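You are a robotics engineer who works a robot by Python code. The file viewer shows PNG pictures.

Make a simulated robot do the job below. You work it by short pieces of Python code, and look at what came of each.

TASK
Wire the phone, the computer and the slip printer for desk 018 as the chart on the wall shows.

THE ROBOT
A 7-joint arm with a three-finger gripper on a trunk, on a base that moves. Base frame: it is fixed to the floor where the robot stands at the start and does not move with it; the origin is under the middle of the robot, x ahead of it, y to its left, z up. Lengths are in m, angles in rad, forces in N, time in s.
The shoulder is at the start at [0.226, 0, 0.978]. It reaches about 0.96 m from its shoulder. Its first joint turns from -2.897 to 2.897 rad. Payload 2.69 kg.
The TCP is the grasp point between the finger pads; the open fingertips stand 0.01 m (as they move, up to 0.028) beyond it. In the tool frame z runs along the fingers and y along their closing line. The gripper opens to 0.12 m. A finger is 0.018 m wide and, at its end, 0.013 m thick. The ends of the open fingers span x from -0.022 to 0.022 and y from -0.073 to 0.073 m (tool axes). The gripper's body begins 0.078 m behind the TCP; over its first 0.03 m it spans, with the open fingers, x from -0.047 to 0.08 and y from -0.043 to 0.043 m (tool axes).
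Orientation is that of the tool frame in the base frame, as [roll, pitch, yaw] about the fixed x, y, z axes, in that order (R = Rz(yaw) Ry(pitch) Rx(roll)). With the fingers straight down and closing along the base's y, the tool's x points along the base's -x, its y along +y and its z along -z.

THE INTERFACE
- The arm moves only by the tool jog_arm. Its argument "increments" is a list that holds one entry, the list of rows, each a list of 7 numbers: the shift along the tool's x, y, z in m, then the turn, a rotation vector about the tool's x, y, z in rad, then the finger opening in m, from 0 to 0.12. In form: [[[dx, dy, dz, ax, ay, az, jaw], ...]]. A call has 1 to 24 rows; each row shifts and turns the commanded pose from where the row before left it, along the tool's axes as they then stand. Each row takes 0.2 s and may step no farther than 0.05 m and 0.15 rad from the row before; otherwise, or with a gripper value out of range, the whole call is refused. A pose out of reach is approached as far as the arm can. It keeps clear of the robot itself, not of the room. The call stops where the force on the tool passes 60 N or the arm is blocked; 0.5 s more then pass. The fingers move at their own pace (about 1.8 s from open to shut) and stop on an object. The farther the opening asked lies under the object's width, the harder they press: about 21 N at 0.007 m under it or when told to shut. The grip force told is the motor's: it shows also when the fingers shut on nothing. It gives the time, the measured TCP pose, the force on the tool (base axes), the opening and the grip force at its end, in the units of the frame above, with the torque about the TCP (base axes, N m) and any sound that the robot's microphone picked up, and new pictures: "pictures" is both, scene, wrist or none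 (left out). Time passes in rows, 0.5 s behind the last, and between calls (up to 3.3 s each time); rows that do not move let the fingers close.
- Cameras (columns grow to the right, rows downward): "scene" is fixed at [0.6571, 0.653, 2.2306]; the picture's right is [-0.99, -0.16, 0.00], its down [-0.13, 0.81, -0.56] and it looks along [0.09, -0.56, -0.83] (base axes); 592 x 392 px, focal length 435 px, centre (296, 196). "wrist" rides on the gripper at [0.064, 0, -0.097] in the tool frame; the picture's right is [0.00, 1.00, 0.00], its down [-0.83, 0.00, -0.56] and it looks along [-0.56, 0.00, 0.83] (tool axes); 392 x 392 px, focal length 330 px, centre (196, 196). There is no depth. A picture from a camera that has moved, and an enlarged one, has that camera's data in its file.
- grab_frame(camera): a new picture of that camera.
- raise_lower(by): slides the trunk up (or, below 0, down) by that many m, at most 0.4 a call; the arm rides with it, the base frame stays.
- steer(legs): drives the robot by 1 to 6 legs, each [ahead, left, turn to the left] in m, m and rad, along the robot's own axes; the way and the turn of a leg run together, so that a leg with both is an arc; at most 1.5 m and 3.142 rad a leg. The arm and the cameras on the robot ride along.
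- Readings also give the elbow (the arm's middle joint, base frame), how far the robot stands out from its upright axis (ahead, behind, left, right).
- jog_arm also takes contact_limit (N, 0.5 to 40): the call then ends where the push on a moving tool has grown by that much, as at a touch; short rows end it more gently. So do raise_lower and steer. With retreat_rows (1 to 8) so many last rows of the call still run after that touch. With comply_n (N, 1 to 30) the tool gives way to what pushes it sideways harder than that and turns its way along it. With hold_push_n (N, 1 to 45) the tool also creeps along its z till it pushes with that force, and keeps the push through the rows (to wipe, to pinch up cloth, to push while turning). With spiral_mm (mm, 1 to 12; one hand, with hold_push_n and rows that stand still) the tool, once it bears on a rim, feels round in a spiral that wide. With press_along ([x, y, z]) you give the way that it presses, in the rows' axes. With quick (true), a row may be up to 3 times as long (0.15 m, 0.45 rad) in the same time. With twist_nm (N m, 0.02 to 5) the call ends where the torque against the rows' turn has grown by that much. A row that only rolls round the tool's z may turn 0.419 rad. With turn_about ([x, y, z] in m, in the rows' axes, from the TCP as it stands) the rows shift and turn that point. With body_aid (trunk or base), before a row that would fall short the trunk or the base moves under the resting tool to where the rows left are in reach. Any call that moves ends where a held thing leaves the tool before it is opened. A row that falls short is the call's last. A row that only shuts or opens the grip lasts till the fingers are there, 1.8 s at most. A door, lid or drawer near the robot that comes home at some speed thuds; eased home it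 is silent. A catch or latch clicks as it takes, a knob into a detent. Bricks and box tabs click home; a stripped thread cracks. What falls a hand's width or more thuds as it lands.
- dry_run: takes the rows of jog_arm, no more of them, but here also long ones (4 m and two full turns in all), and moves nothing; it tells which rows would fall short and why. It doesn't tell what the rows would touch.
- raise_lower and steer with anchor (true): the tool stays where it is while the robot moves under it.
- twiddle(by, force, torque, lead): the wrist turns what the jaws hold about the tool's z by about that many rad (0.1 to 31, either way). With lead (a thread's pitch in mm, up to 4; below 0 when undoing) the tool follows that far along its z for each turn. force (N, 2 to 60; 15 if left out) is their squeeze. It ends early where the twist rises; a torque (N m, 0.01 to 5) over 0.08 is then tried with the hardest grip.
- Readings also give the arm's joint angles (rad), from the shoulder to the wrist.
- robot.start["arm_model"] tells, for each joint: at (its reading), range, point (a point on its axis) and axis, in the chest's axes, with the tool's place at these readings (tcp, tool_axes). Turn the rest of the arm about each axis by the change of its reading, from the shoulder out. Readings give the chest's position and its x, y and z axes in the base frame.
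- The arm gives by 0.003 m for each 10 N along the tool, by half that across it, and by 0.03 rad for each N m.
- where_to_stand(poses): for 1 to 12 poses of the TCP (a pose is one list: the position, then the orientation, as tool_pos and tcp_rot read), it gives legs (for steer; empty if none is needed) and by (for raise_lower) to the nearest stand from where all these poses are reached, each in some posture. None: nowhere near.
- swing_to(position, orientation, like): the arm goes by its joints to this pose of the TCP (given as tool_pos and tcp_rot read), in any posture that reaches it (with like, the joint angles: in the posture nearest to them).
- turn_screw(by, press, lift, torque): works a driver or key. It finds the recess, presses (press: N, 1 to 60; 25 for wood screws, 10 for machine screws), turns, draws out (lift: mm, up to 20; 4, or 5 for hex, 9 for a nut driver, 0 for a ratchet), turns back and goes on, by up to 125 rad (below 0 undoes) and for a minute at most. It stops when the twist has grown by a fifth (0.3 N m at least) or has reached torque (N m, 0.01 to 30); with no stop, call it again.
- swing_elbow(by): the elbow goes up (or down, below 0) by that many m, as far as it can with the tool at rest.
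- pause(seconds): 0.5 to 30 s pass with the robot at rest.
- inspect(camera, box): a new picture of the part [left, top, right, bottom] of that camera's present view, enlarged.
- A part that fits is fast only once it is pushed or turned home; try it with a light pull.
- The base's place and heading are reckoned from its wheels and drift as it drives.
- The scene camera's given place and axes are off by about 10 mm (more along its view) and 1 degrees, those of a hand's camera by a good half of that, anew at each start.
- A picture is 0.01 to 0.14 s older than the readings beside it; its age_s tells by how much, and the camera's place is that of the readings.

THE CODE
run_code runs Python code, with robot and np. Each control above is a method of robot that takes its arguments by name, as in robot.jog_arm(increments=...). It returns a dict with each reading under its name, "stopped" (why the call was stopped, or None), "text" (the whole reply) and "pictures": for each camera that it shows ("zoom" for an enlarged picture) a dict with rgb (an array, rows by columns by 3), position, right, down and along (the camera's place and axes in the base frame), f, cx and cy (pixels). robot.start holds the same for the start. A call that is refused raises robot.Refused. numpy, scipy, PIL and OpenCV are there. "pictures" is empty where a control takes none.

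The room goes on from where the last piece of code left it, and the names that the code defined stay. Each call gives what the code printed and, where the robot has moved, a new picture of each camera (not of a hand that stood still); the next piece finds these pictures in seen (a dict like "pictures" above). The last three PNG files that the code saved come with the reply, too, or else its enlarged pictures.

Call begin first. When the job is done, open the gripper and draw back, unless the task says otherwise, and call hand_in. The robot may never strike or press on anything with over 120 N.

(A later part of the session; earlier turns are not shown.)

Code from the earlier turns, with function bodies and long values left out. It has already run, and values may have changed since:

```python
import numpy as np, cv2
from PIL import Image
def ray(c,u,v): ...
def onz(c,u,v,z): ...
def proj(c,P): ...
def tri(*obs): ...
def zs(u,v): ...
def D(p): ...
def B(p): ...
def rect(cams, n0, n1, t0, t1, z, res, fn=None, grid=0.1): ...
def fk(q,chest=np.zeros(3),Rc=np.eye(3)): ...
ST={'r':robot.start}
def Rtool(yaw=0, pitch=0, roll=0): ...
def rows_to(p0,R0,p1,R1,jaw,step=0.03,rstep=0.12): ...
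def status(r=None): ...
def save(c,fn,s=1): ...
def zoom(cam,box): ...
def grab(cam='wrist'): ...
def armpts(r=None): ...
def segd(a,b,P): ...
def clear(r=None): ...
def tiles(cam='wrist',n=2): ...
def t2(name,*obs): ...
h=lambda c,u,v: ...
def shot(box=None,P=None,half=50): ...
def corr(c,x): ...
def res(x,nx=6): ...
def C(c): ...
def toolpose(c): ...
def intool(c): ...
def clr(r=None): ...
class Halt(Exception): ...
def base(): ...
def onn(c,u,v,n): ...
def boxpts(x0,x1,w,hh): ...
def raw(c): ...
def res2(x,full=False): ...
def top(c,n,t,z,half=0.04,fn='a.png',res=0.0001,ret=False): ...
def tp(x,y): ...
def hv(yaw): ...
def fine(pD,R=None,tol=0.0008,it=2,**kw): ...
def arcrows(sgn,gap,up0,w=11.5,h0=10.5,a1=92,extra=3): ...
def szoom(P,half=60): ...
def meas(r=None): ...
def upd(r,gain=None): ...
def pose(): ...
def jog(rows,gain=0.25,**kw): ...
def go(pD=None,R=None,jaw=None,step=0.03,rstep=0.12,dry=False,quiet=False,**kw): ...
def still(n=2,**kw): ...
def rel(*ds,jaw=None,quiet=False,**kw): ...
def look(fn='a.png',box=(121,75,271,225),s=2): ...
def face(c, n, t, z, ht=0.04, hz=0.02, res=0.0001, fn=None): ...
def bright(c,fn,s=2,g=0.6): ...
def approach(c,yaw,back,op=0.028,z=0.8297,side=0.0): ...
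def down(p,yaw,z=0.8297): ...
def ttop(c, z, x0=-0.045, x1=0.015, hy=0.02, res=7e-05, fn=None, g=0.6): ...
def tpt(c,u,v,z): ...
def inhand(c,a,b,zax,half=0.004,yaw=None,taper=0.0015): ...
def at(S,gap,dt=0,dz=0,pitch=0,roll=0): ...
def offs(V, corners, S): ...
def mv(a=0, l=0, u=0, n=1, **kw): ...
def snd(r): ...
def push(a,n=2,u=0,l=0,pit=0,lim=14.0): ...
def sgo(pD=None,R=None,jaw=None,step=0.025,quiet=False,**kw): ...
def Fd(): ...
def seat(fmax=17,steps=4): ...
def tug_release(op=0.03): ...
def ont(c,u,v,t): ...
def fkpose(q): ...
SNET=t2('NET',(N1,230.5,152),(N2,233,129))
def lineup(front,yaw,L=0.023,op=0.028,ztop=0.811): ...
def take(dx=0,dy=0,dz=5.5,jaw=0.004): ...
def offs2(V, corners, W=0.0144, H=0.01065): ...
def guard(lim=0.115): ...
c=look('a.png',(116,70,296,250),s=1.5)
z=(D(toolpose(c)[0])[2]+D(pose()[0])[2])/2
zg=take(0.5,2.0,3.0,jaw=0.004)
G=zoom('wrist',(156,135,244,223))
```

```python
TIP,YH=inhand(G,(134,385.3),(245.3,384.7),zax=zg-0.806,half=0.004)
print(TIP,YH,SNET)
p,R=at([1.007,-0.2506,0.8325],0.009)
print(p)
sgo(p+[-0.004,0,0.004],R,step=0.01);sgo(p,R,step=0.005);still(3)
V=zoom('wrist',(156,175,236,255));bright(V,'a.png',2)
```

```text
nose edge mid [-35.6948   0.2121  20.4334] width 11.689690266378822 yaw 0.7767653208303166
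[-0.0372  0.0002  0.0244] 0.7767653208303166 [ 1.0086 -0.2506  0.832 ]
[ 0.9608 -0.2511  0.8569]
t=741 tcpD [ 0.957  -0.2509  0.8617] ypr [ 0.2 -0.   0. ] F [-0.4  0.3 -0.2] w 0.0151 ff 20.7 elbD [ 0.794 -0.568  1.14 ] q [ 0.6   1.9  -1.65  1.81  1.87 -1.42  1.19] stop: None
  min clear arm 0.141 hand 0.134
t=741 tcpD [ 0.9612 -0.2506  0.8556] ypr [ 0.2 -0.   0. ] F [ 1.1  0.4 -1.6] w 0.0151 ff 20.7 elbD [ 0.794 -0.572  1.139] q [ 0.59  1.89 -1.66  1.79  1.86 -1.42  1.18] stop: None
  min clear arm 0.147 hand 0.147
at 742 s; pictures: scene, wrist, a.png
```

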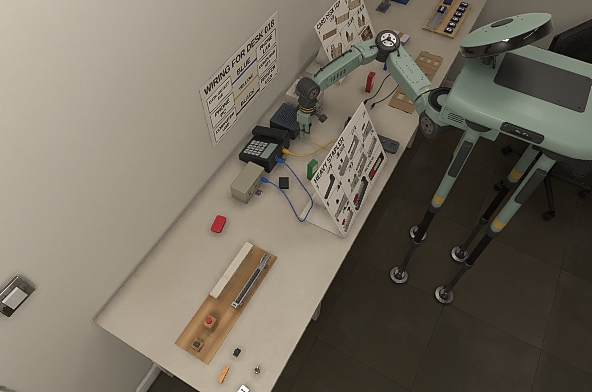

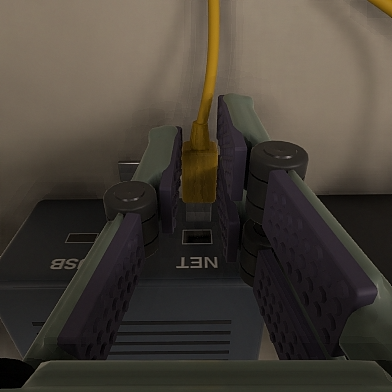

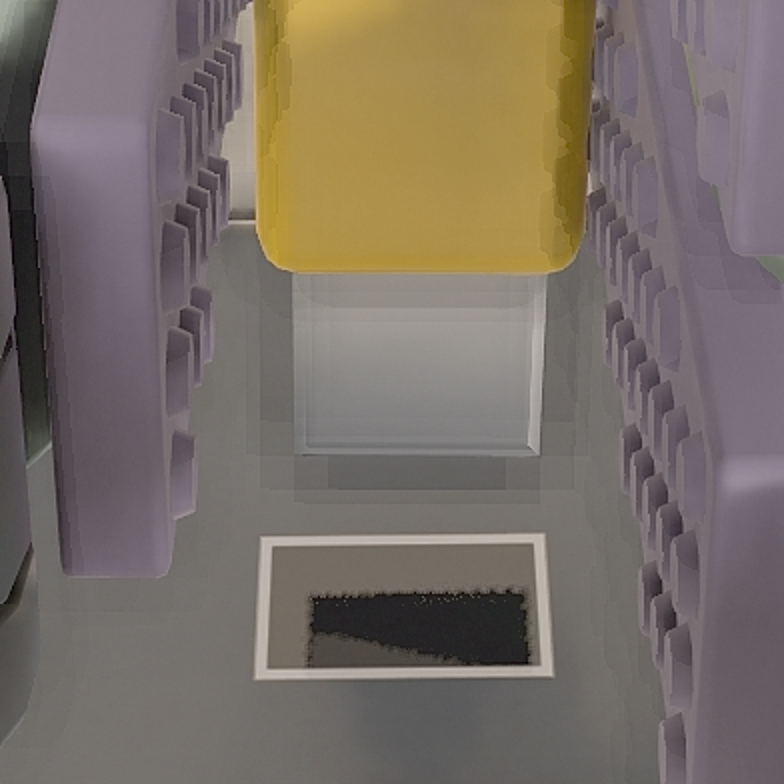

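```python
o=offs2(V,[(130.5,268),(272.5,267),(277,338.5),(127,340)])
mv(o[0]-2.5,o[1],o[2],n=2);still(3);clear()
V=zoom('wrist',(156,175,236,255));bright(V,'a.png',2)
```

```text
by size: ahead 7.8 left -0.7 up 4.2  rms 0.23 socket at [ 1.0059 -0.2512  0.8363]
t=743 tcpD [ 0.966  -0.2511  0.8614] ypr [ 0.2 -0.   0.1] F [ 0.3 -0.3 -0.7] w 0.0151 ff 21.0 elbD [ 0.797 -0.566  1.137] q [ 0.59  1.89 -1.66  1.77  1.87 -1.43  1.17] stop: None
axis-to-sign: upper 0.199 fore 0.151 hand 0.204 cam 0.155
at 743 s; pictures: scene, wrist, a.png
```

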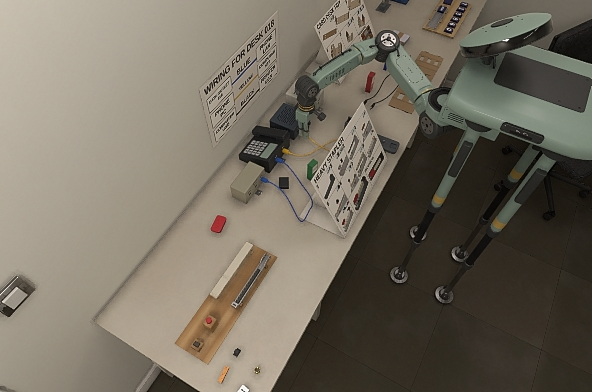

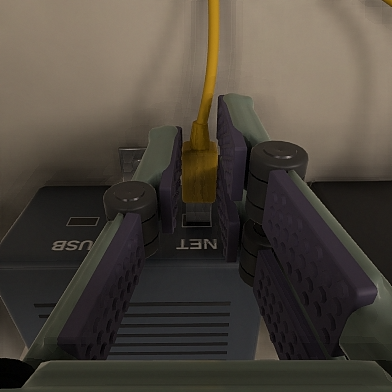

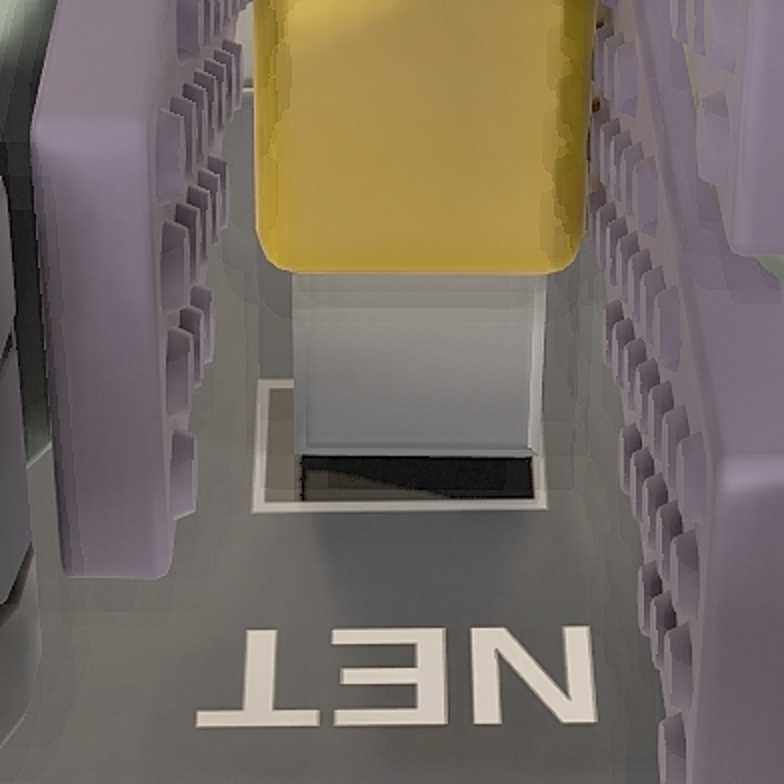

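```python
p_,R_=pose();ct=intool(V)
# ray through the middle of the socket's upper (nearer) edge
ray0=dict(V);pV,RV=pose()
mv(0,-0.8,6,n=1,quiet=True)
r=push(8,n=4,lim=2.5);still(3);print(Fd())
tipD=D(ST['r']['tool_pos']+meas(ST['r'])[1]@TIP);print('tip',tipD)
V2=zoom('wrist',(156,175,236,255));bright(V2,'a.png',2)
mv(-3,0,0,quiet=True)
Cv=C(V)
for nn in (1.004,1.006,1.008,1.010): print(nn,onn(Cv,200,256,nn))
```

```text
t=745 tcpD [ 0.9669 -0.2523  0.8675] ypr [ 0.2 -0.   0. ] F [ 0.  -0.1 -0.4] w 0.0151 ff 20.6 elbD [ 0.796 -0.567  1.137] q [ 0.59  1.89 -1.65  1.76  1.87 -1.44  1.16] stop: stopped in row 3: the force on the tool changed by as much as was asked; the commanded pose now lies on the row's line, as far along as the tool got
axis-to-sign: upper 0.200 fore 0.153 hand 0.205 cam 0.154
torque [-0.01, 0.0, 0.03]
[-0.904  -0.4391 -0.3   ]
tip [ 1.0041 -0.2518  0.8431]
1.004 [ 1.004  -0.2506  0.8429]
1.006 [ 1.006  -0.2506  0.8404]
1.008 [ 1.008  -0.2506  0.838 ]
1.01 [ 1.01   -0.2505  0.8356]
at 746 s; pictures: scene, wrist, a.png
```

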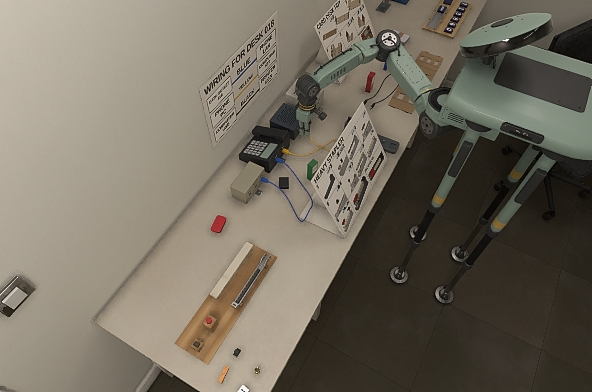

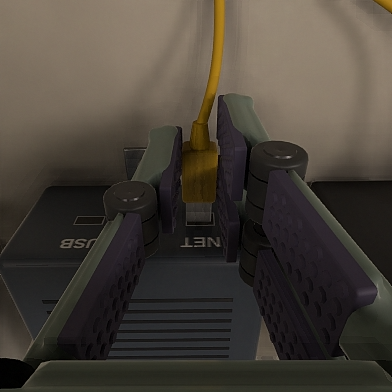

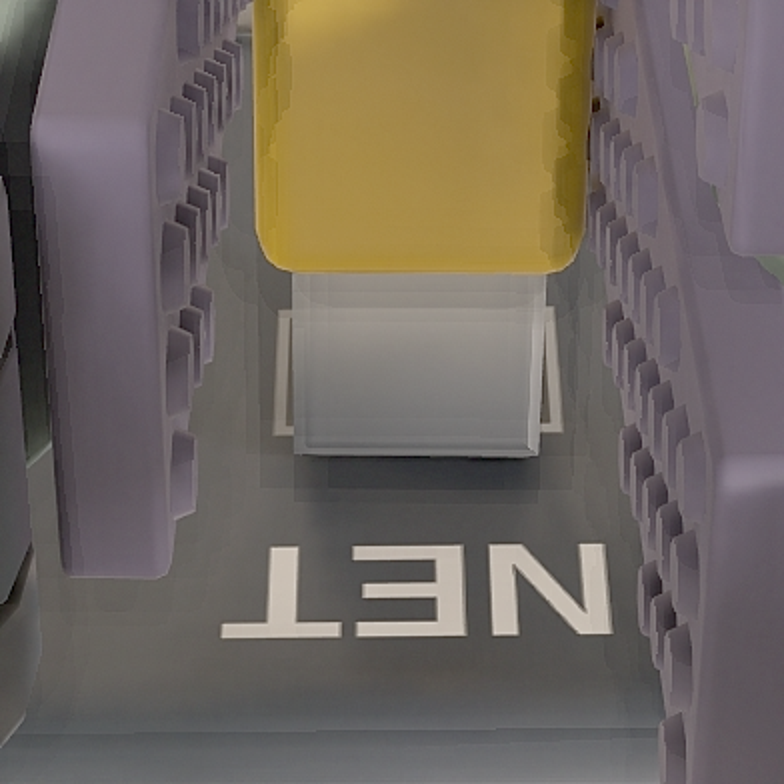

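```python
o=offs2(V2,[(138.5,155),(277.5,154),(281.5,216.5),(136.5,217.5)])
mv(0.5,o[1],o[2]-0.6,n=2);still(3)
V=zoom('wrist',(156,175,236,255));bright(V,'c.png',2)
r=push(7,n=3,lim=10);print(Fd())
V=zoom('wrist',(156,175,236,255));bright(V,'a.png',2)
```

```text
by size: ahead 1.1 left 0.1 up -6.3  rms 0.36 socket at [ 1.0023 -0.2519  0.8364]
t=747 tcpD [ 0.9649 -0.2537  0.8602] ypr [0.2 0.2 0. ] F [ 0.6  0.6 -0.4] w 0.0151 ff 20.6 elbD [ 0.793 -0.57   1.137] q [ 0.59  1.88 -1.65  1.78  1.86 -1.43  1.17] stop: None
t=749 tcpD [ 0.9709 -0.2517  0.8597] ypr [0.2 0.1 0.2] F [-3.5  1.2  2.6] w 0.0151 ff 21.2 elbD [ 0.797 -0.566  1.137] q [ 0.58  1.88 -1.66  1.76  1.86 -1.44  1.16] stop: None
axis-to-sign: upper 0.199 fore 0.154 hand 0.208 cam 0.160
torque [0.02, 0.01, 0.0]
[-3.5158  1.1572  2.6   ]
at 749 s; pictures: scene, wrist, c.png, a.png
```

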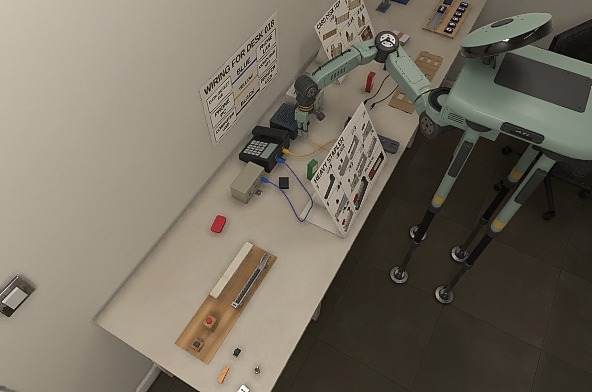

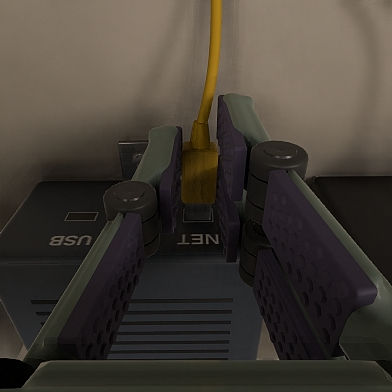

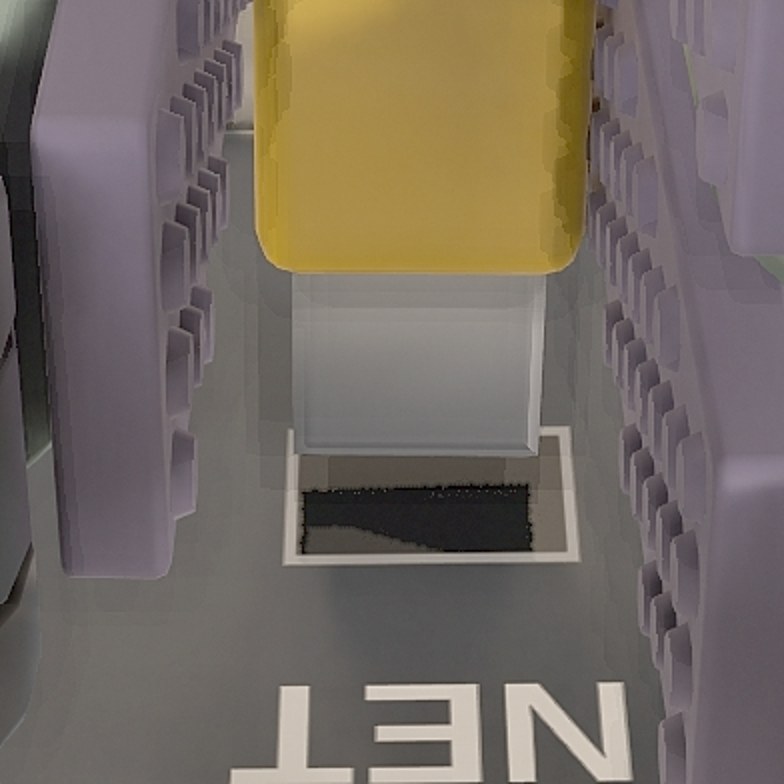

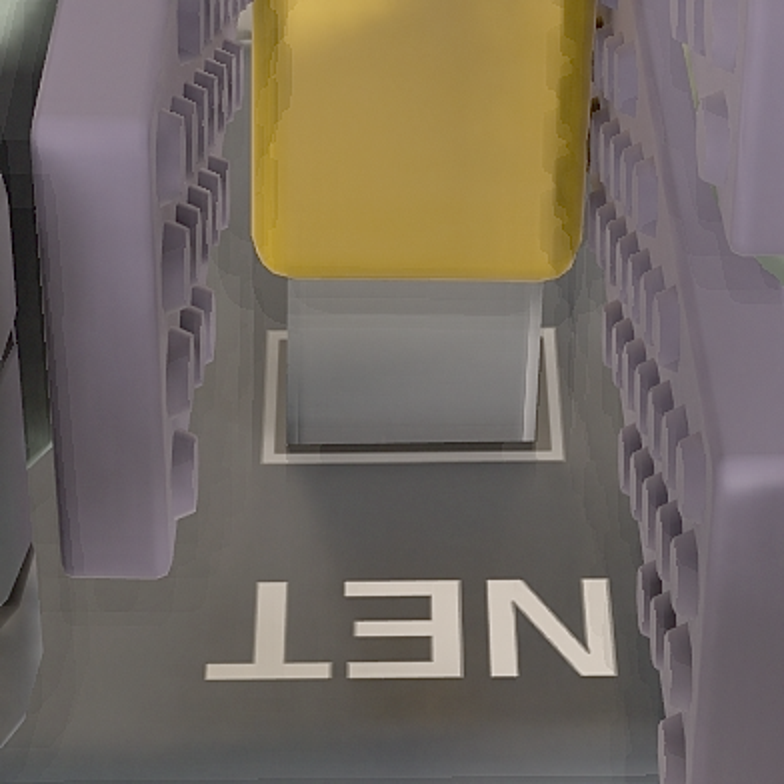

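```python
s=seat(steps=6);print('snap',s,Fd())
V=zoom('wrist',(156,155,236,235));bright(V,'a.png',2)
```

```text
t=749 tcpD [ 0.9736 -0.2515  0.8604] ypr [ 0.3 -0.2  0.1] F [-3.   0.5  0.2] w 0.0151 ff 20.5 elbD [ 0.798 -0.567  1.136] q [ 0.58  1.87 -1.66  1.74  1.86 -1.44  1.15] stop: None
axis-to-sign: upper 0.197 fore 0.155 hand 0.212 cam 0.162
torque [0.01, 0.05, 0.01]
t=750 tcpD [ 0.9761 -0.2504  0.8612] ypr [ 0.2 -0.5 -0. ] F [-10.5  -0.5   1.7] w 0.0151 ff 21.2 elbD [ 0.798 -0.564  1.129] q [ 0.57  1.87 -1.66  1.73  1.86 -1.45  1.14] stop: None
axis-to-sign: upper 0.196 fore 0.157 hand 0.215 cam 0.164
torque [0.07, 0.21, 0.0]
t=751 tcpD [ 0.979  -0.2515  0.8608] ypr [ 0.5 -0.1  0. ] F [-10.4   0.5   0.9] w 0.0151 ff 20.7 elbD [ 0.798 -0.564  1.129] q [ 0.57  1.87 -1.66  1.72  1.86 -1.45  1.13] stop: None
axis-to-sign: upper 0.196 fore 0.158 hand 0.218 cam 0.167
SOUND ['heard: snap']
torque [0.07, 0.22, 0.03]
t=752 tcpD [ 0.9794 -0.2516  0.861 ] ypr [ 0.5 -0.3 -0. ] F [-15.3  -0.9   0.6] w 0.0151 ff 20.6 elbD [ 0.799 -0.563  1.131] q [ 0.57  1.87 -1.66  1.71  1.86 -1.45  1.13] stop: None
axis-to-sign: upper 0.196 fore 0.157 hand 0.218 cam 0.168
torque [0.09, 0.36, 0.01]
snap True [-15.3152  -0.9465   0.6   ]
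at 752 s; pictures: scene, wrist, a.png
```

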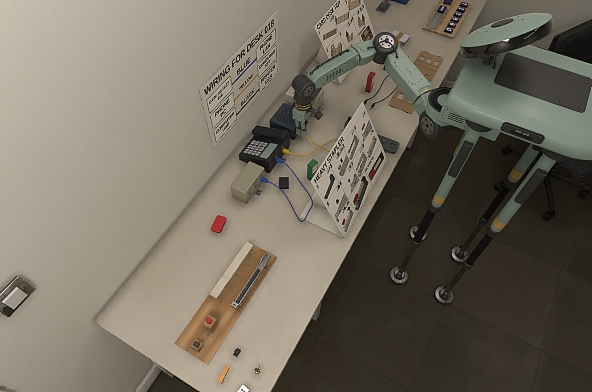

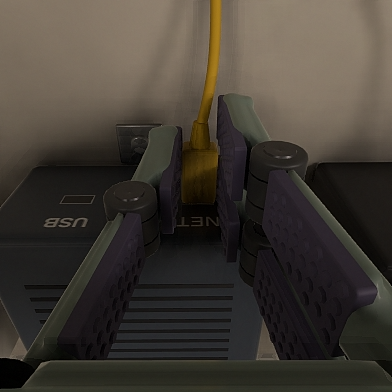

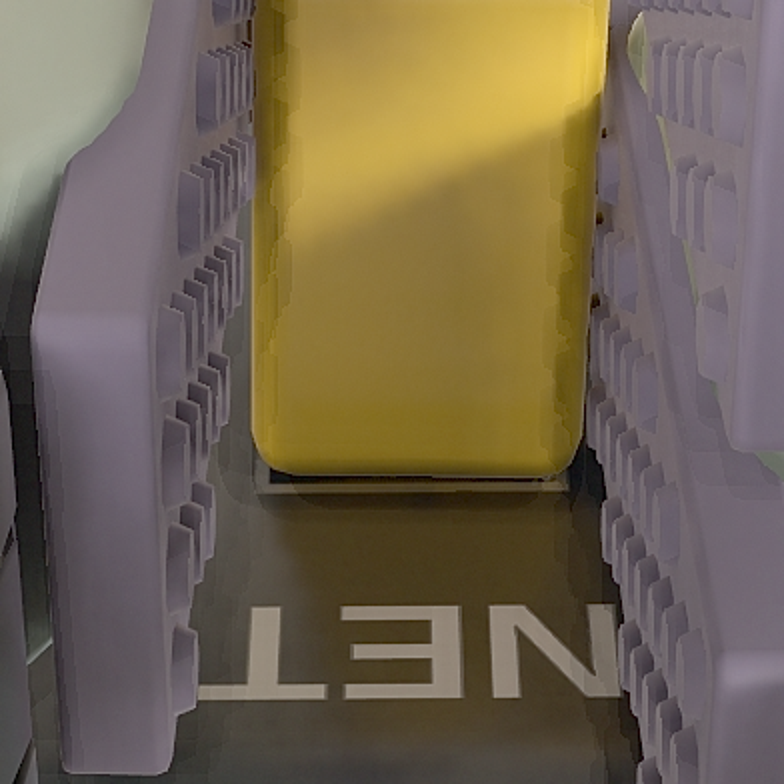

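```python
U1=shot(box=None);U1z=zoom('wrist',(46,168,110,232));bright(U1z,'c.png',1.5)
tug_release()
```

```text
F [-6.6863  1.3758  1.1   ] [ 0.9793 -0.2517  0.8608]
F [-4.3259  0.7526  0.8   ] [ 0.9792 -0.2517  0.8607]
F [ 2.7659  0.5914 -0.4   ] [ 0.979  -0.2515  0.8605]
t=757 tcpD [ 0.9701 -0.2532  0.8891] ypr [0.3 0.6 0.1] F [ 0.4 -0.4 -0.2] w 0.03 ff 0.0 elbD [ 0.793 -0.568  1.144] q [ 0.6   1.9  -1.6   1.75  1.88 -1.48  1.15] stop: None
at 757 s; pictures: scene, wrist, c.png, a.png, b.png
```

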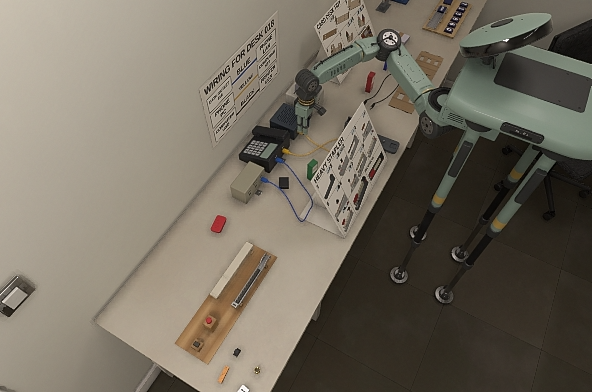

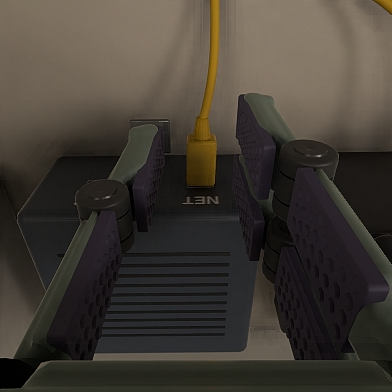

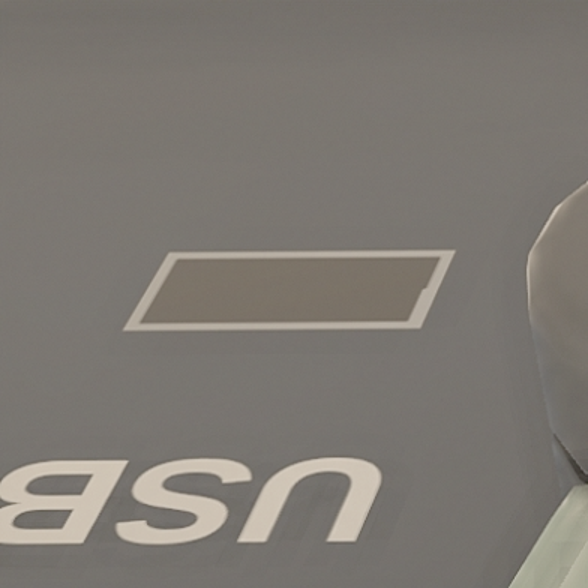

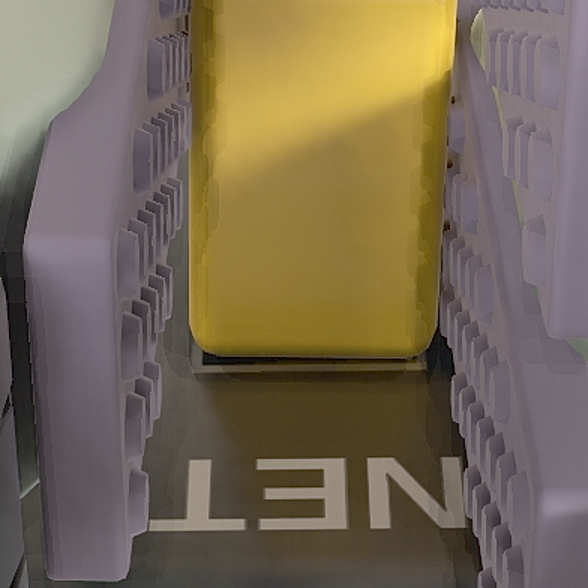

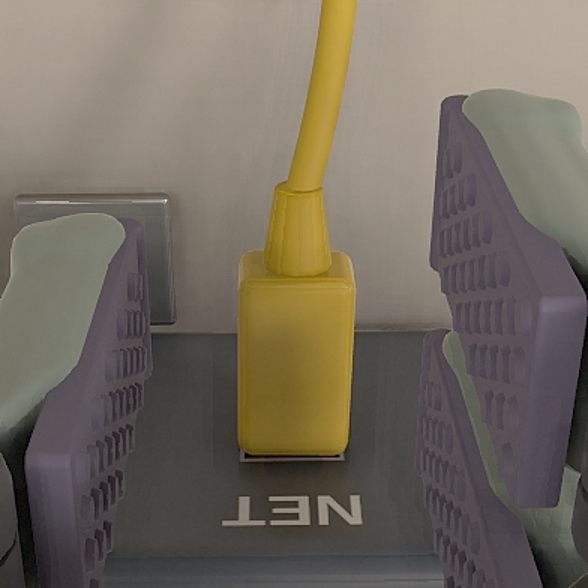

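```python
Cu=C(U1z)
P=[onn(Cu,u/1.5,v/1.5,1.0055) for u,v in [(168,252),(457,250),(421,328),(121,331)]]
print(np.array(P),np.mean(P,0))
sgo([0.95,-0.26,0.93],Rtool(0),jaw=0.06)
sgo([0.935,-0.44,0.92],Rtool(0))
sgo([0.945,-0.44,0.875],Rtool(0))
c1=shot();save(c1,'a.png',2)
Pz1=shot(P=[1.012,-0.44,0.836],half=40);bright(Pz1,'b.png',1.5)
```

```text
[[ 1.0055 -0.3129  0.8373]
 [ 1.0055 -0.2986  0.8368]
 [ 1.0055 -0.2986  0.8436]
 [ 1.0055 -0.3129  0.8442]] [ 1.0055 -0.3058  0.8405]
t=758 tcpD [ 0.9504 -0.261   0.9302] ypr [-0.2  0.5 -0.1] F [ 0.8 -0.1  0.4] w 0.0597 ff 0.1 elbD [ 0.781 -0.58   1.146] q [ 0.64  1.9  -1.47  1.79  1.91 -1.59  1.19] stop: None
  min clear arm 0.159 hand 0.111
t=761 tcpD [ 0.935  -0.4384  0.9178] ypr [-0.1  0.3  0. ] F [-0.5  1.1  0.4] w 0.0597 ff 0.1 elbD [ 0.684 -0.702  1.122] q [ 1.09  1.83 -1.4   1.94  1.87 -1.62  0.91] stop: None
  min clear arm 0.164 hand 0.106
t=762 tcpD [ 0.9464 -0.4392  0.8765] ypr [ 0.2 -0.1  0.1] F [-0.1  0.5 -0.4] w 0.0597 ff 0.1 elbD [ 0.696 -0.7    1.104] q [ 1.06  1.76 -1.49  1.93  1.78 -1.58  0.9 ] stop: None
  min clear arm 0.216 hand 0.151
at 762 s; pictures: scene, wrist, a.png, b.png
```

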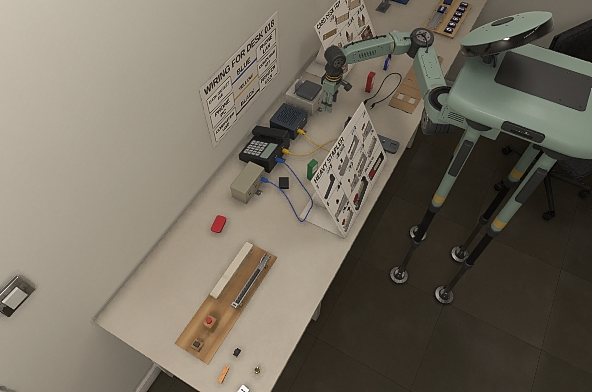

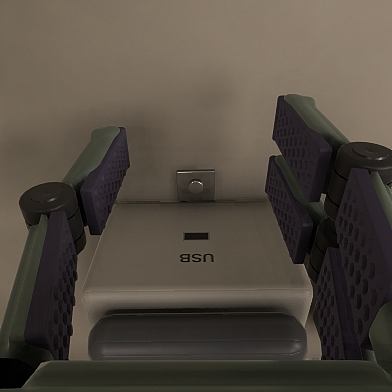

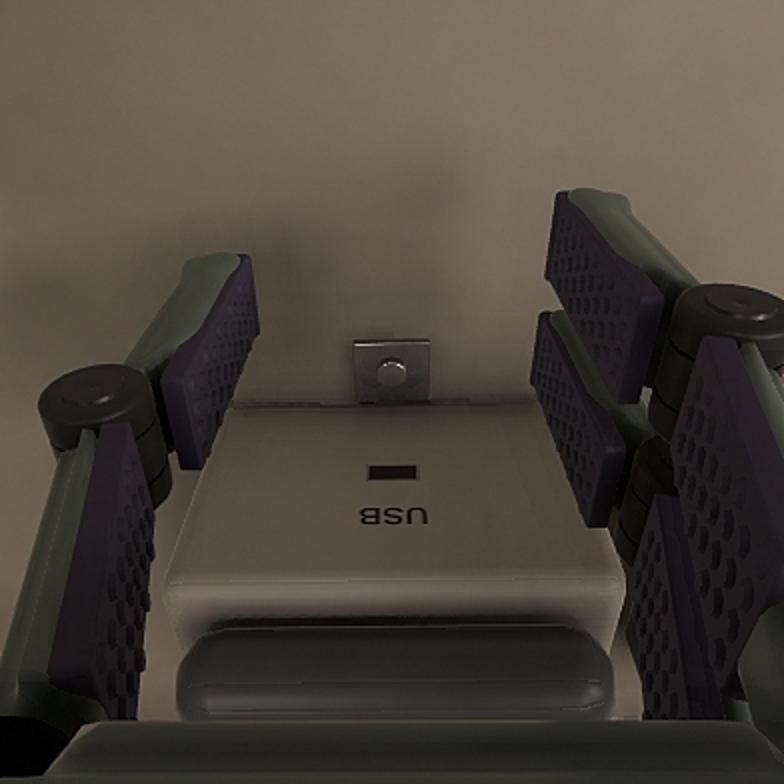

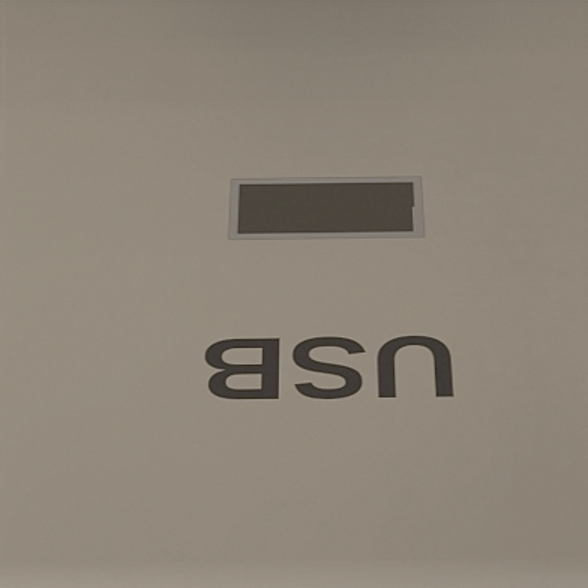

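```python
sgo([0.955,-0.44,0.872],Rtool(0,15));sgo([0.96,-0.44,0.868],Rtool(0,32));clear()
c2=shot();save(c2,'a.png',2)
Pz2=shot(P=[1.01,-0.44,0.838],half=33);bright(Pz2,'b.png',2,0.5)
u,v=proj(c2,B([1.01,-0.44,0.838]));print(u,v,D(c2['position']))
```

```text
t=764 tcpD [ 0.9553 -0.4372  0.8711] ypr [ 0.2 15.  -0.1] F [-0.6  0.2  0. ] w 0.0597 ff 0.1 elbD [ 0.65  -0.676  1.221] q [ 1.15  2.14 -1.71  2.12  1.78 -1.02  0.97] stop: None
  min clear arm 0.177 hand 0.173
t=765 tcpD [ 0.9597 -0.4417  0.8684] ypr [ 0.1 32.  -0.1] F [0.3 0.  1. ] w 0.0597 ff 0.0 elbD [ 0.626 -0.718  1.171] q [ 1.27  1.97 -1.64  2.33  1.27 -1.02  1.26] stop: None
  min clear arm 0.135 hand 0.135
axis-to-sign: upper 0.239 fore 0.135 hand 0.135 cam 0.177
197.11821942007373 181.3711702278223 [ 0.8554 -0.4406  0.9161]
at 765 s; pictures: scene, wrist, a.png, b.png
```

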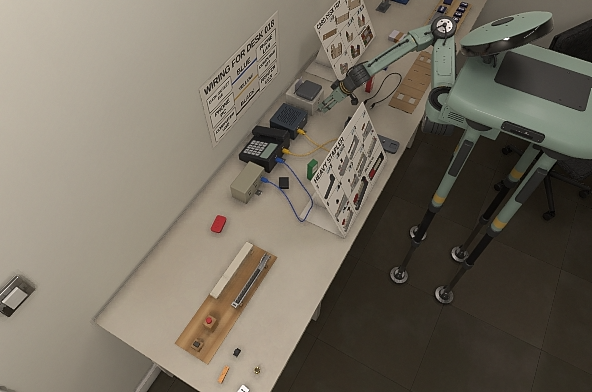

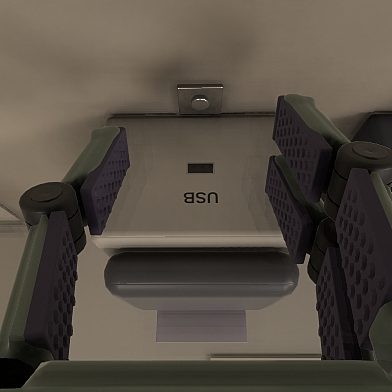

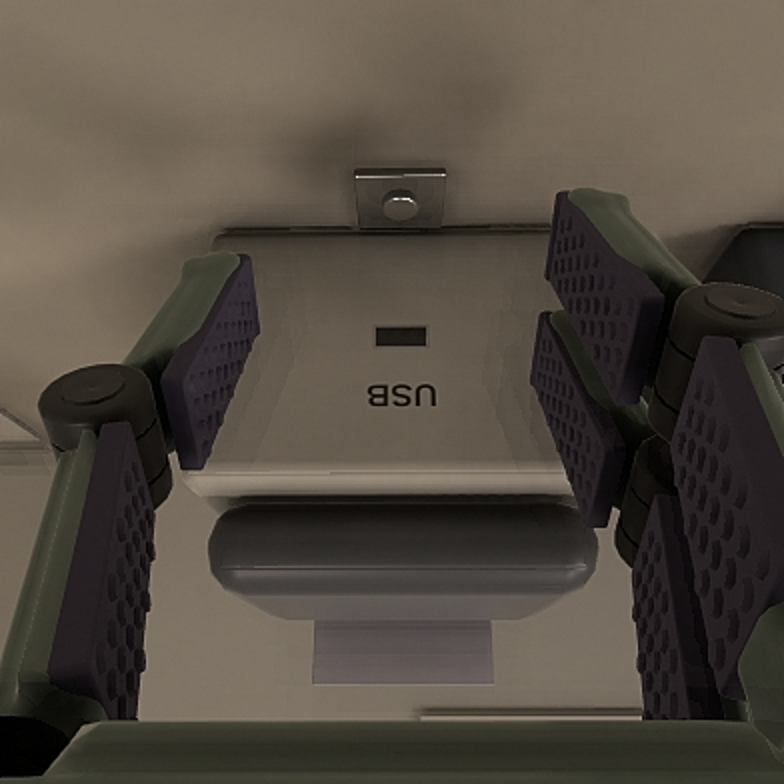

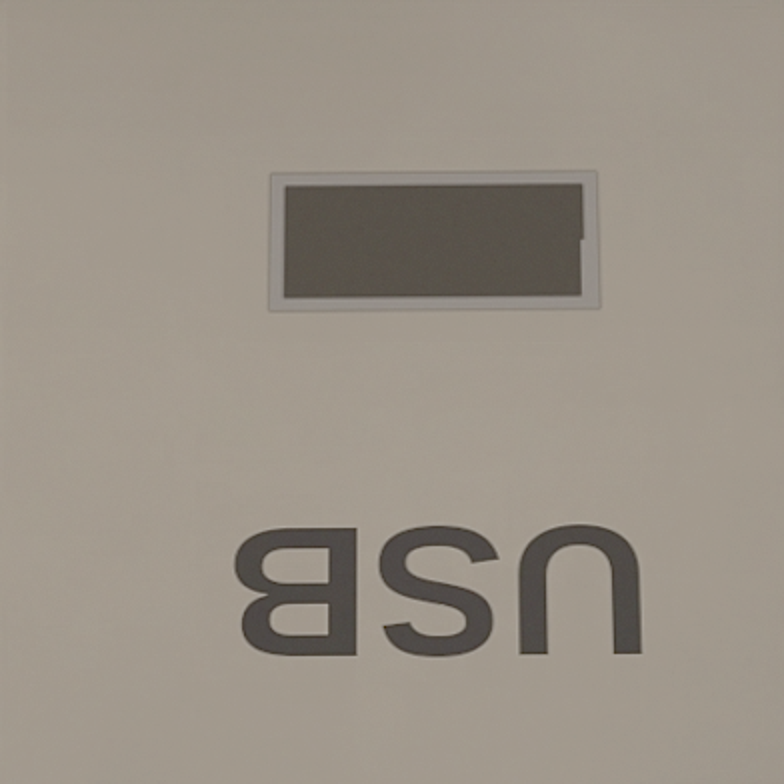

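```python
def enh(c,box,fn,s=4,lo=None,hi=None,blur=0.8):
    a=c['rgb'][box[1]:box[3],box[0]:box[2]].astype(np.float32)
    a=cv2.GaussianBlur(a,(0,0),blur) if blur else a
    g=a.mean(2);lo=np.percentile(g,1) if lo is None else lo;hi=np.percentile(g,99) if hi is None else hi
    print('range',lo,hi)
    o=np.clip((a-lo)/(hi-lo)*255,0,255).astype(np.uint8)
    Image.fromarray(cv2.resize(o,None,fx=s,fy=s,interpolation=cv2.INTER_CUBIC)).save(fn)
print(Pz2['rgb'][100:140,150:280].mean(),Pz2['rgb'][100:140,150:280].std())
enh(Pz2,(125,75,310,165),'a.png',4,lo=18,hi=45)
A=[(231,179),(422,176),(426,238),(228,240)];Bq=[(271,173),(598,170),(601,309),(268,312)]
PP=np.array([t2('c',(C(Pz1),a[0]/1.5,a[1]/1.5),(C(Pz2),b[0]/2,b[1]/2)) for a,b in zip(A,Bq)]);print(PP.mean(0))
```

```text
26.59846153846154 3.913936007273692
range 18 45
c [ 1.0106 -0.4468  0.8319] [-1.5  0.   2.  -0. ]
c [ 1.0103 -0.4318  0.8318] [-2.3  0.1  2.9 -0. ]
c [ 1.0106 -0.4318  0.8388] [-2.5  0.1  3.2 -0. ]
c [ 1.0107 -0.4468  0.839 ] [-1.5  0.   2.  -0. ]
[ 1.0106 -0.4393  0.8353]
at 765 s; pictures: a.png
```

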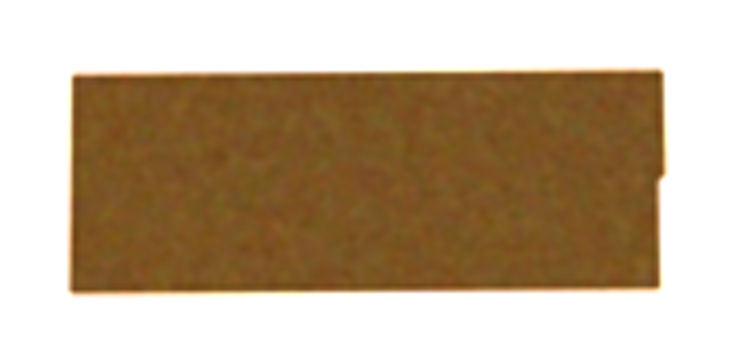

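```python
SPR=np.array([1.0106,-0.4393,0.8353]);SCU=np.array([1.009,-0.308,0.836])
sgo([0.94,-0.45,0.90],Rtool(0,10))
sgo([0.90,-0.50,0.93],Rtool(-45,0))
sgo([0.828,-0.53,0.90],Rtool(-88,0));clear()
c3=shot();save(c3,'a.png',2)
K1=shot(P=[0.825,-0.58,0.806],half=75);bright(K1,'b.png',2,0.55)
```

```text
t=767 tcpD [ 0.9393 -0.4508  0.8994] ypr [ 0.1 10.   0.1] F [-0.3 -0.2  0.1] w 0.0597 ff 0.0 elbD [ 0.65  -0.715  1.153] q [ 1.2   1.9  -1.49  2.08  1.76 -1.37  0.92] stop: None
  min clear arm 0.135 hand 0.135
t=769 tcpD [ 0.8991 -0.5025  0.9298] ypr [-44.8   0.3   0. ] F [ 0.1 -0.3  0. ] w 0.0597 ff 0.1 elbD [ 0.618 -0.733  1.15 ] q [ 1.3   1.88 -1.4   2.02  1.92 -1.58  1.56] stop: None
  min clear arm 0.196 hand 0.145
t=771 tcpD [ 0.8291 -0.5291  0.9009] ypr [-88.1   0.2  -0. ] F [ 0.7 -0.4 -0.1] w 0.0597 ff 0.0 elbD [ 0.545 -0.754  1.143] q [ 1.52  1.87 -1.4   2.25  1.91 -1.52  2.3 ] stop: None
  min clear arm 0.224 hand 0.146
axis-to-sign: upper 0.239 fore 0.224 hand 0.213 cam 0.148
at 771 s; pictures: scene, wrist, a.png, b.png
```

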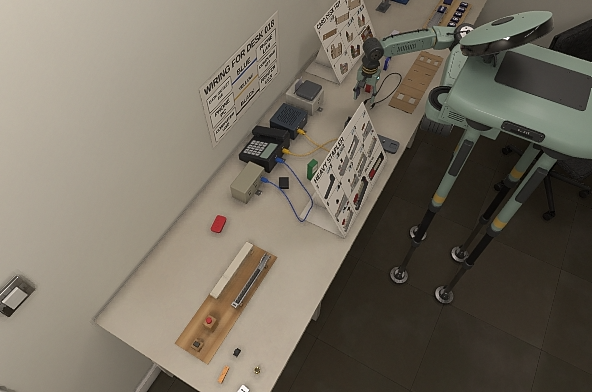

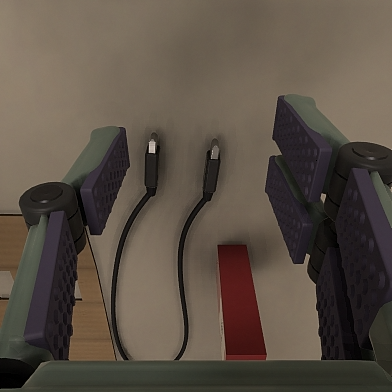

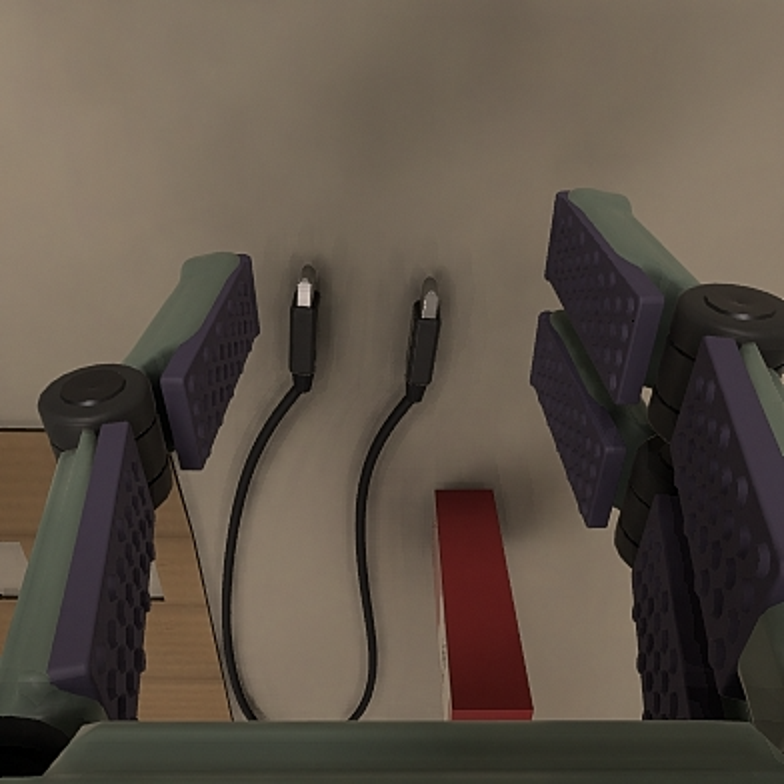

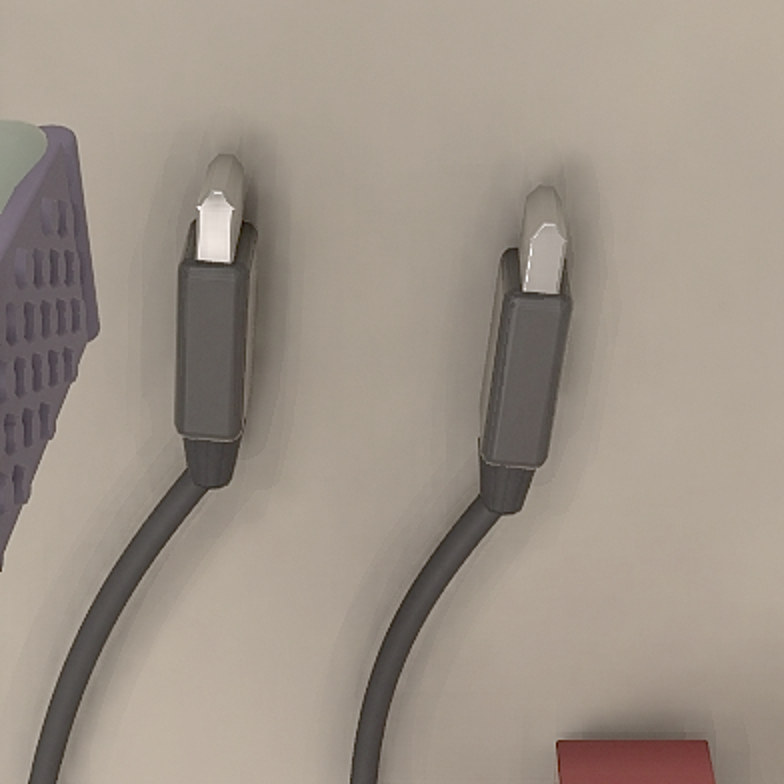

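```python
K1c=C(K1)
print([onz(K1c,u/2,v/2,0.8155) for u,v in [(178,264),(247,264),(176,436),(243,440)]])
sgo([0.84,-0.55,1.0],Rtool(-40,0),jaw=0.04)
sgo([0.86,-0.56,1.0],Rtool(70,0))
sgo([0.87,-0.58,1.0],Rtool(170,0))
print(base())
r=robot.steer(legs=[[-0.094,-0.182,0]]);upd(r);print(r['stopped']);status();print(base())
```

```text
[array([ 0.5539, -0.8033,  0.8155]), array([ 0.5618, -0.8058,  0.8155]), array([ 0.5442, -0.8259,  0.8155]), array([ 0.5521, -0.8291,  0.8155])]
t=774 tcpD [ 0.8413 -0.5506  1.0002] ypr [-39.8  -0.3  -0.1] F [ 0.1 -0.7 -0.1] w 0.0401 ff 0.0 elbD [ 0.558 -0.752  1.142] q [ 1.48  1.83 -1.15  2.06  2.01 -1.8   1.4 ] stop: None
  min clear arm 0.224 hand 0.148
t=778 tcpD [ 0.8601 -0.5584  1.    ] ypr [70.1  0.1 -0.1] F [ 0.8  0.1 -0.8] w 0.0401 ff 0.1 elbD [ 0.571 -0.749  1.134] q [ 1.44  1.82 -1.17  2.    1.97 -1.81 -0.54] stop: None
  min clear arm 0.238 hand 0.179
t=782 tcpD [ 0.87   -0.5792  1.0008] ypr [170.2  -0.2   0.2] F [ 0.2 -0.  -0.8] w 0.0401 ff 0.1 elbD [ 0.562 -0.75   1.143] q [ 1.47  1.85 -1.21  1.94  1.97 -1.79 -2.37] stop: None
  min clear arm 0.239 hand 0.252
[ 0.2599 -0.4158  1.4643]
None
t=784 tcpD [ 0.7832 -0.7594  1.0005] ypr [170.1  -0.2   0.2] F [ 0.2 -0.5 -0.2] w 0.0401 ff 0.1 elbD [ 0.476 -0.929  1.144] q [ 1.47  1.85 -1.21  1.94  1.97 -1.79 -2.37] stop: None
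[ 0.1785 -0.6007  1.1205]
at 784 s; pictures: scene, wrist
```

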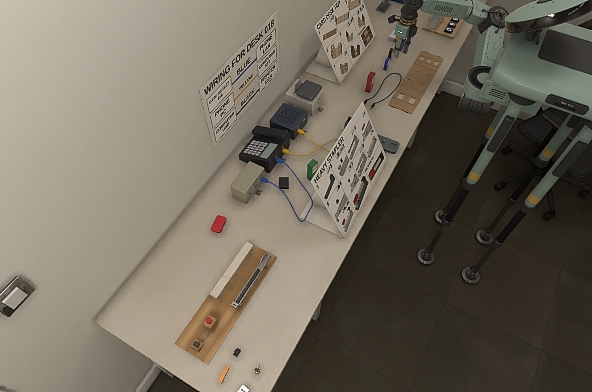

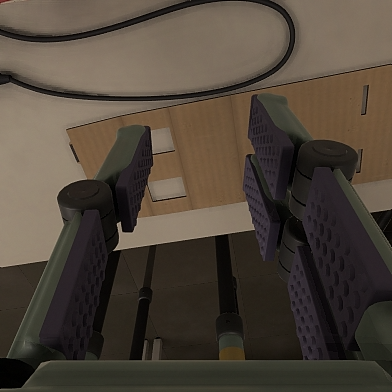

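```python
sgo([0.86,-0.85,1.0],Rtool(178,0),jaw=0.028)
c=shot();save(c,'a.png',2)
rect([C(c)],0.68,0.96,-1.02,-0.70,0.802,0.0004,fn='b.png',grid=0.02)
V=szoom([0.85,-0.8,0.85],45);save(V,'c.png',1.5)
```

```text
t=786 tcpD [ 0.8604 -0.8486  0.9988] ypr [178.  -0.   0.] F [0.1 0.3 0.6] w 0.0283 ff 0.1 elbD [ 0.521 -0.916  1.13 ] q [ 1.34  1.83 -1.3   1.55  1.83 -1.84 -2.8 ] stop: None
  min clear arm 0.398 hand 0.433
at 786 s; pictures: scene, wrist, a.png, b.png, c.png
```

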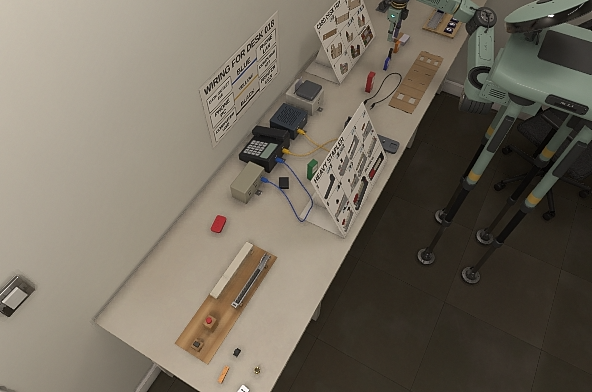

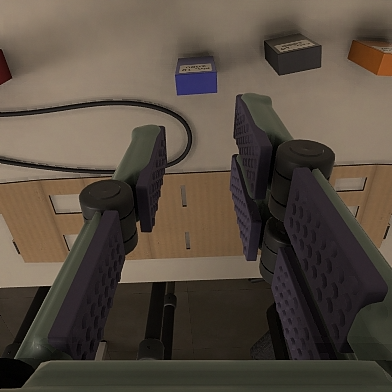

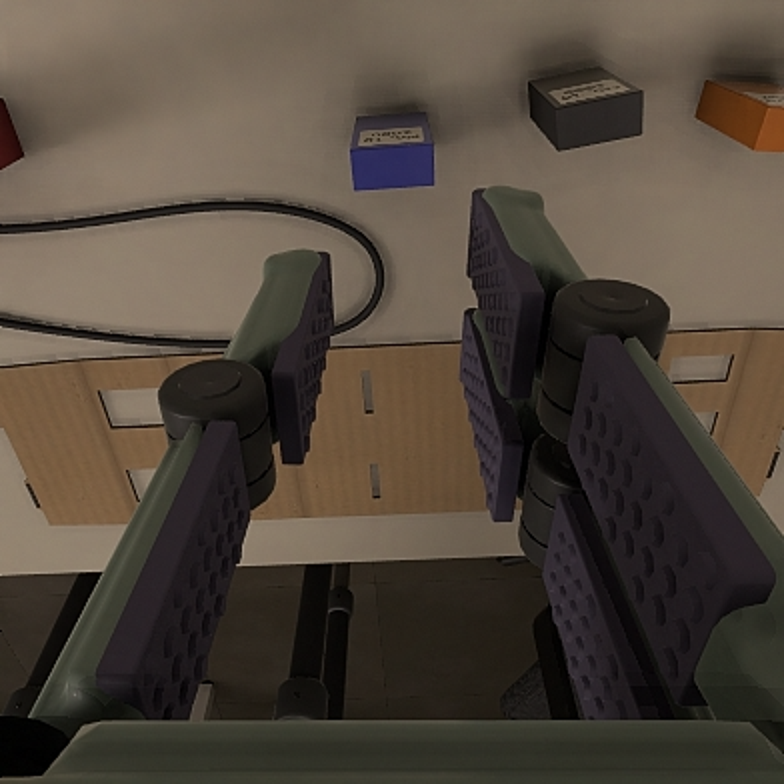

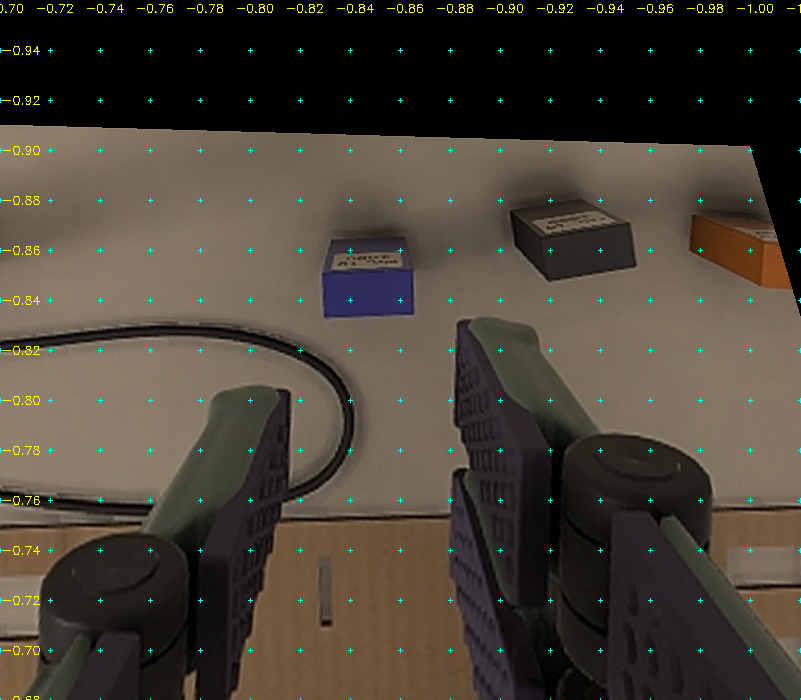

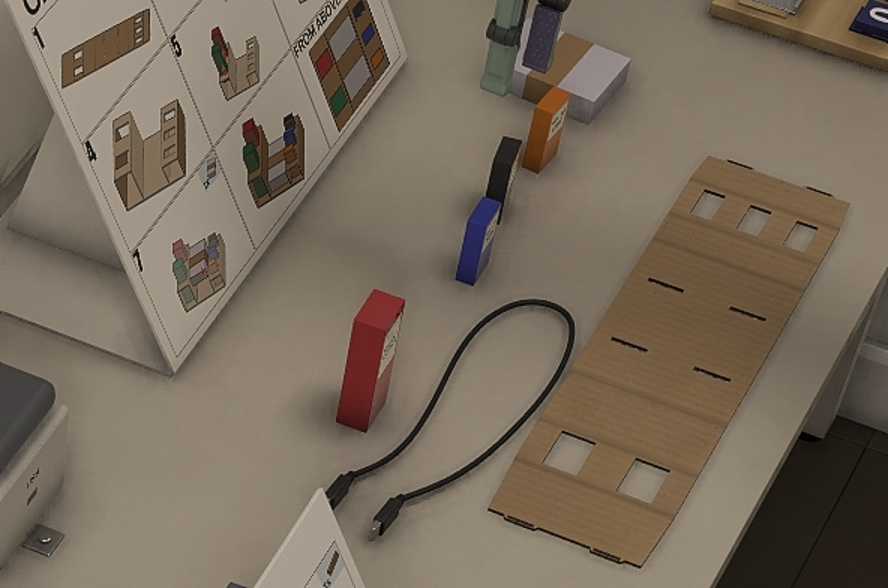

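```python
sgo([0.79,-0.84,0.95],Rtool(176,0))
sgo([0.79,-0.84,0.875],Rtool(176,0))
c=shot();save(c,'a.png',2)
top(C(c),0.79,-0.82,0.802,half=0.05,fn='b.png',res=0.00014)
V=szoom([0.82,-0.84,0.87],30);save(V,'c.png',1.5)
```

```text
t=788 tcpD [ 0.7891 -0.8405  0.948 ] ypr [175.8   0.1  -0.1] F [-0.5 -0.9 -0.2] w 0.0283 ff 0.1 elbD [ 0.454 -0.942  1.104] q [ 1.54  1.74 -1.3   1.86  1.82 -1.77 -2.68] stop: None
  min clear arm 0.398 hand 0.516
t=790 tcpD [ 0.7893 -0.8403  0.8772] ypr [176.    0.1  -0.1] F [-0.2  0.9 -0.1] w 0.0283 ff 0.0 elbD [ 0.442 -0.925  1.165] q [ 1.57  1.96 -1.64  1.93  1.92 -1.38 -2.74] stop: None
  min clear arm 0.398 hand 0.516
at 790 s; pictures: scene, wrist, a.png, b.png, c.png
```

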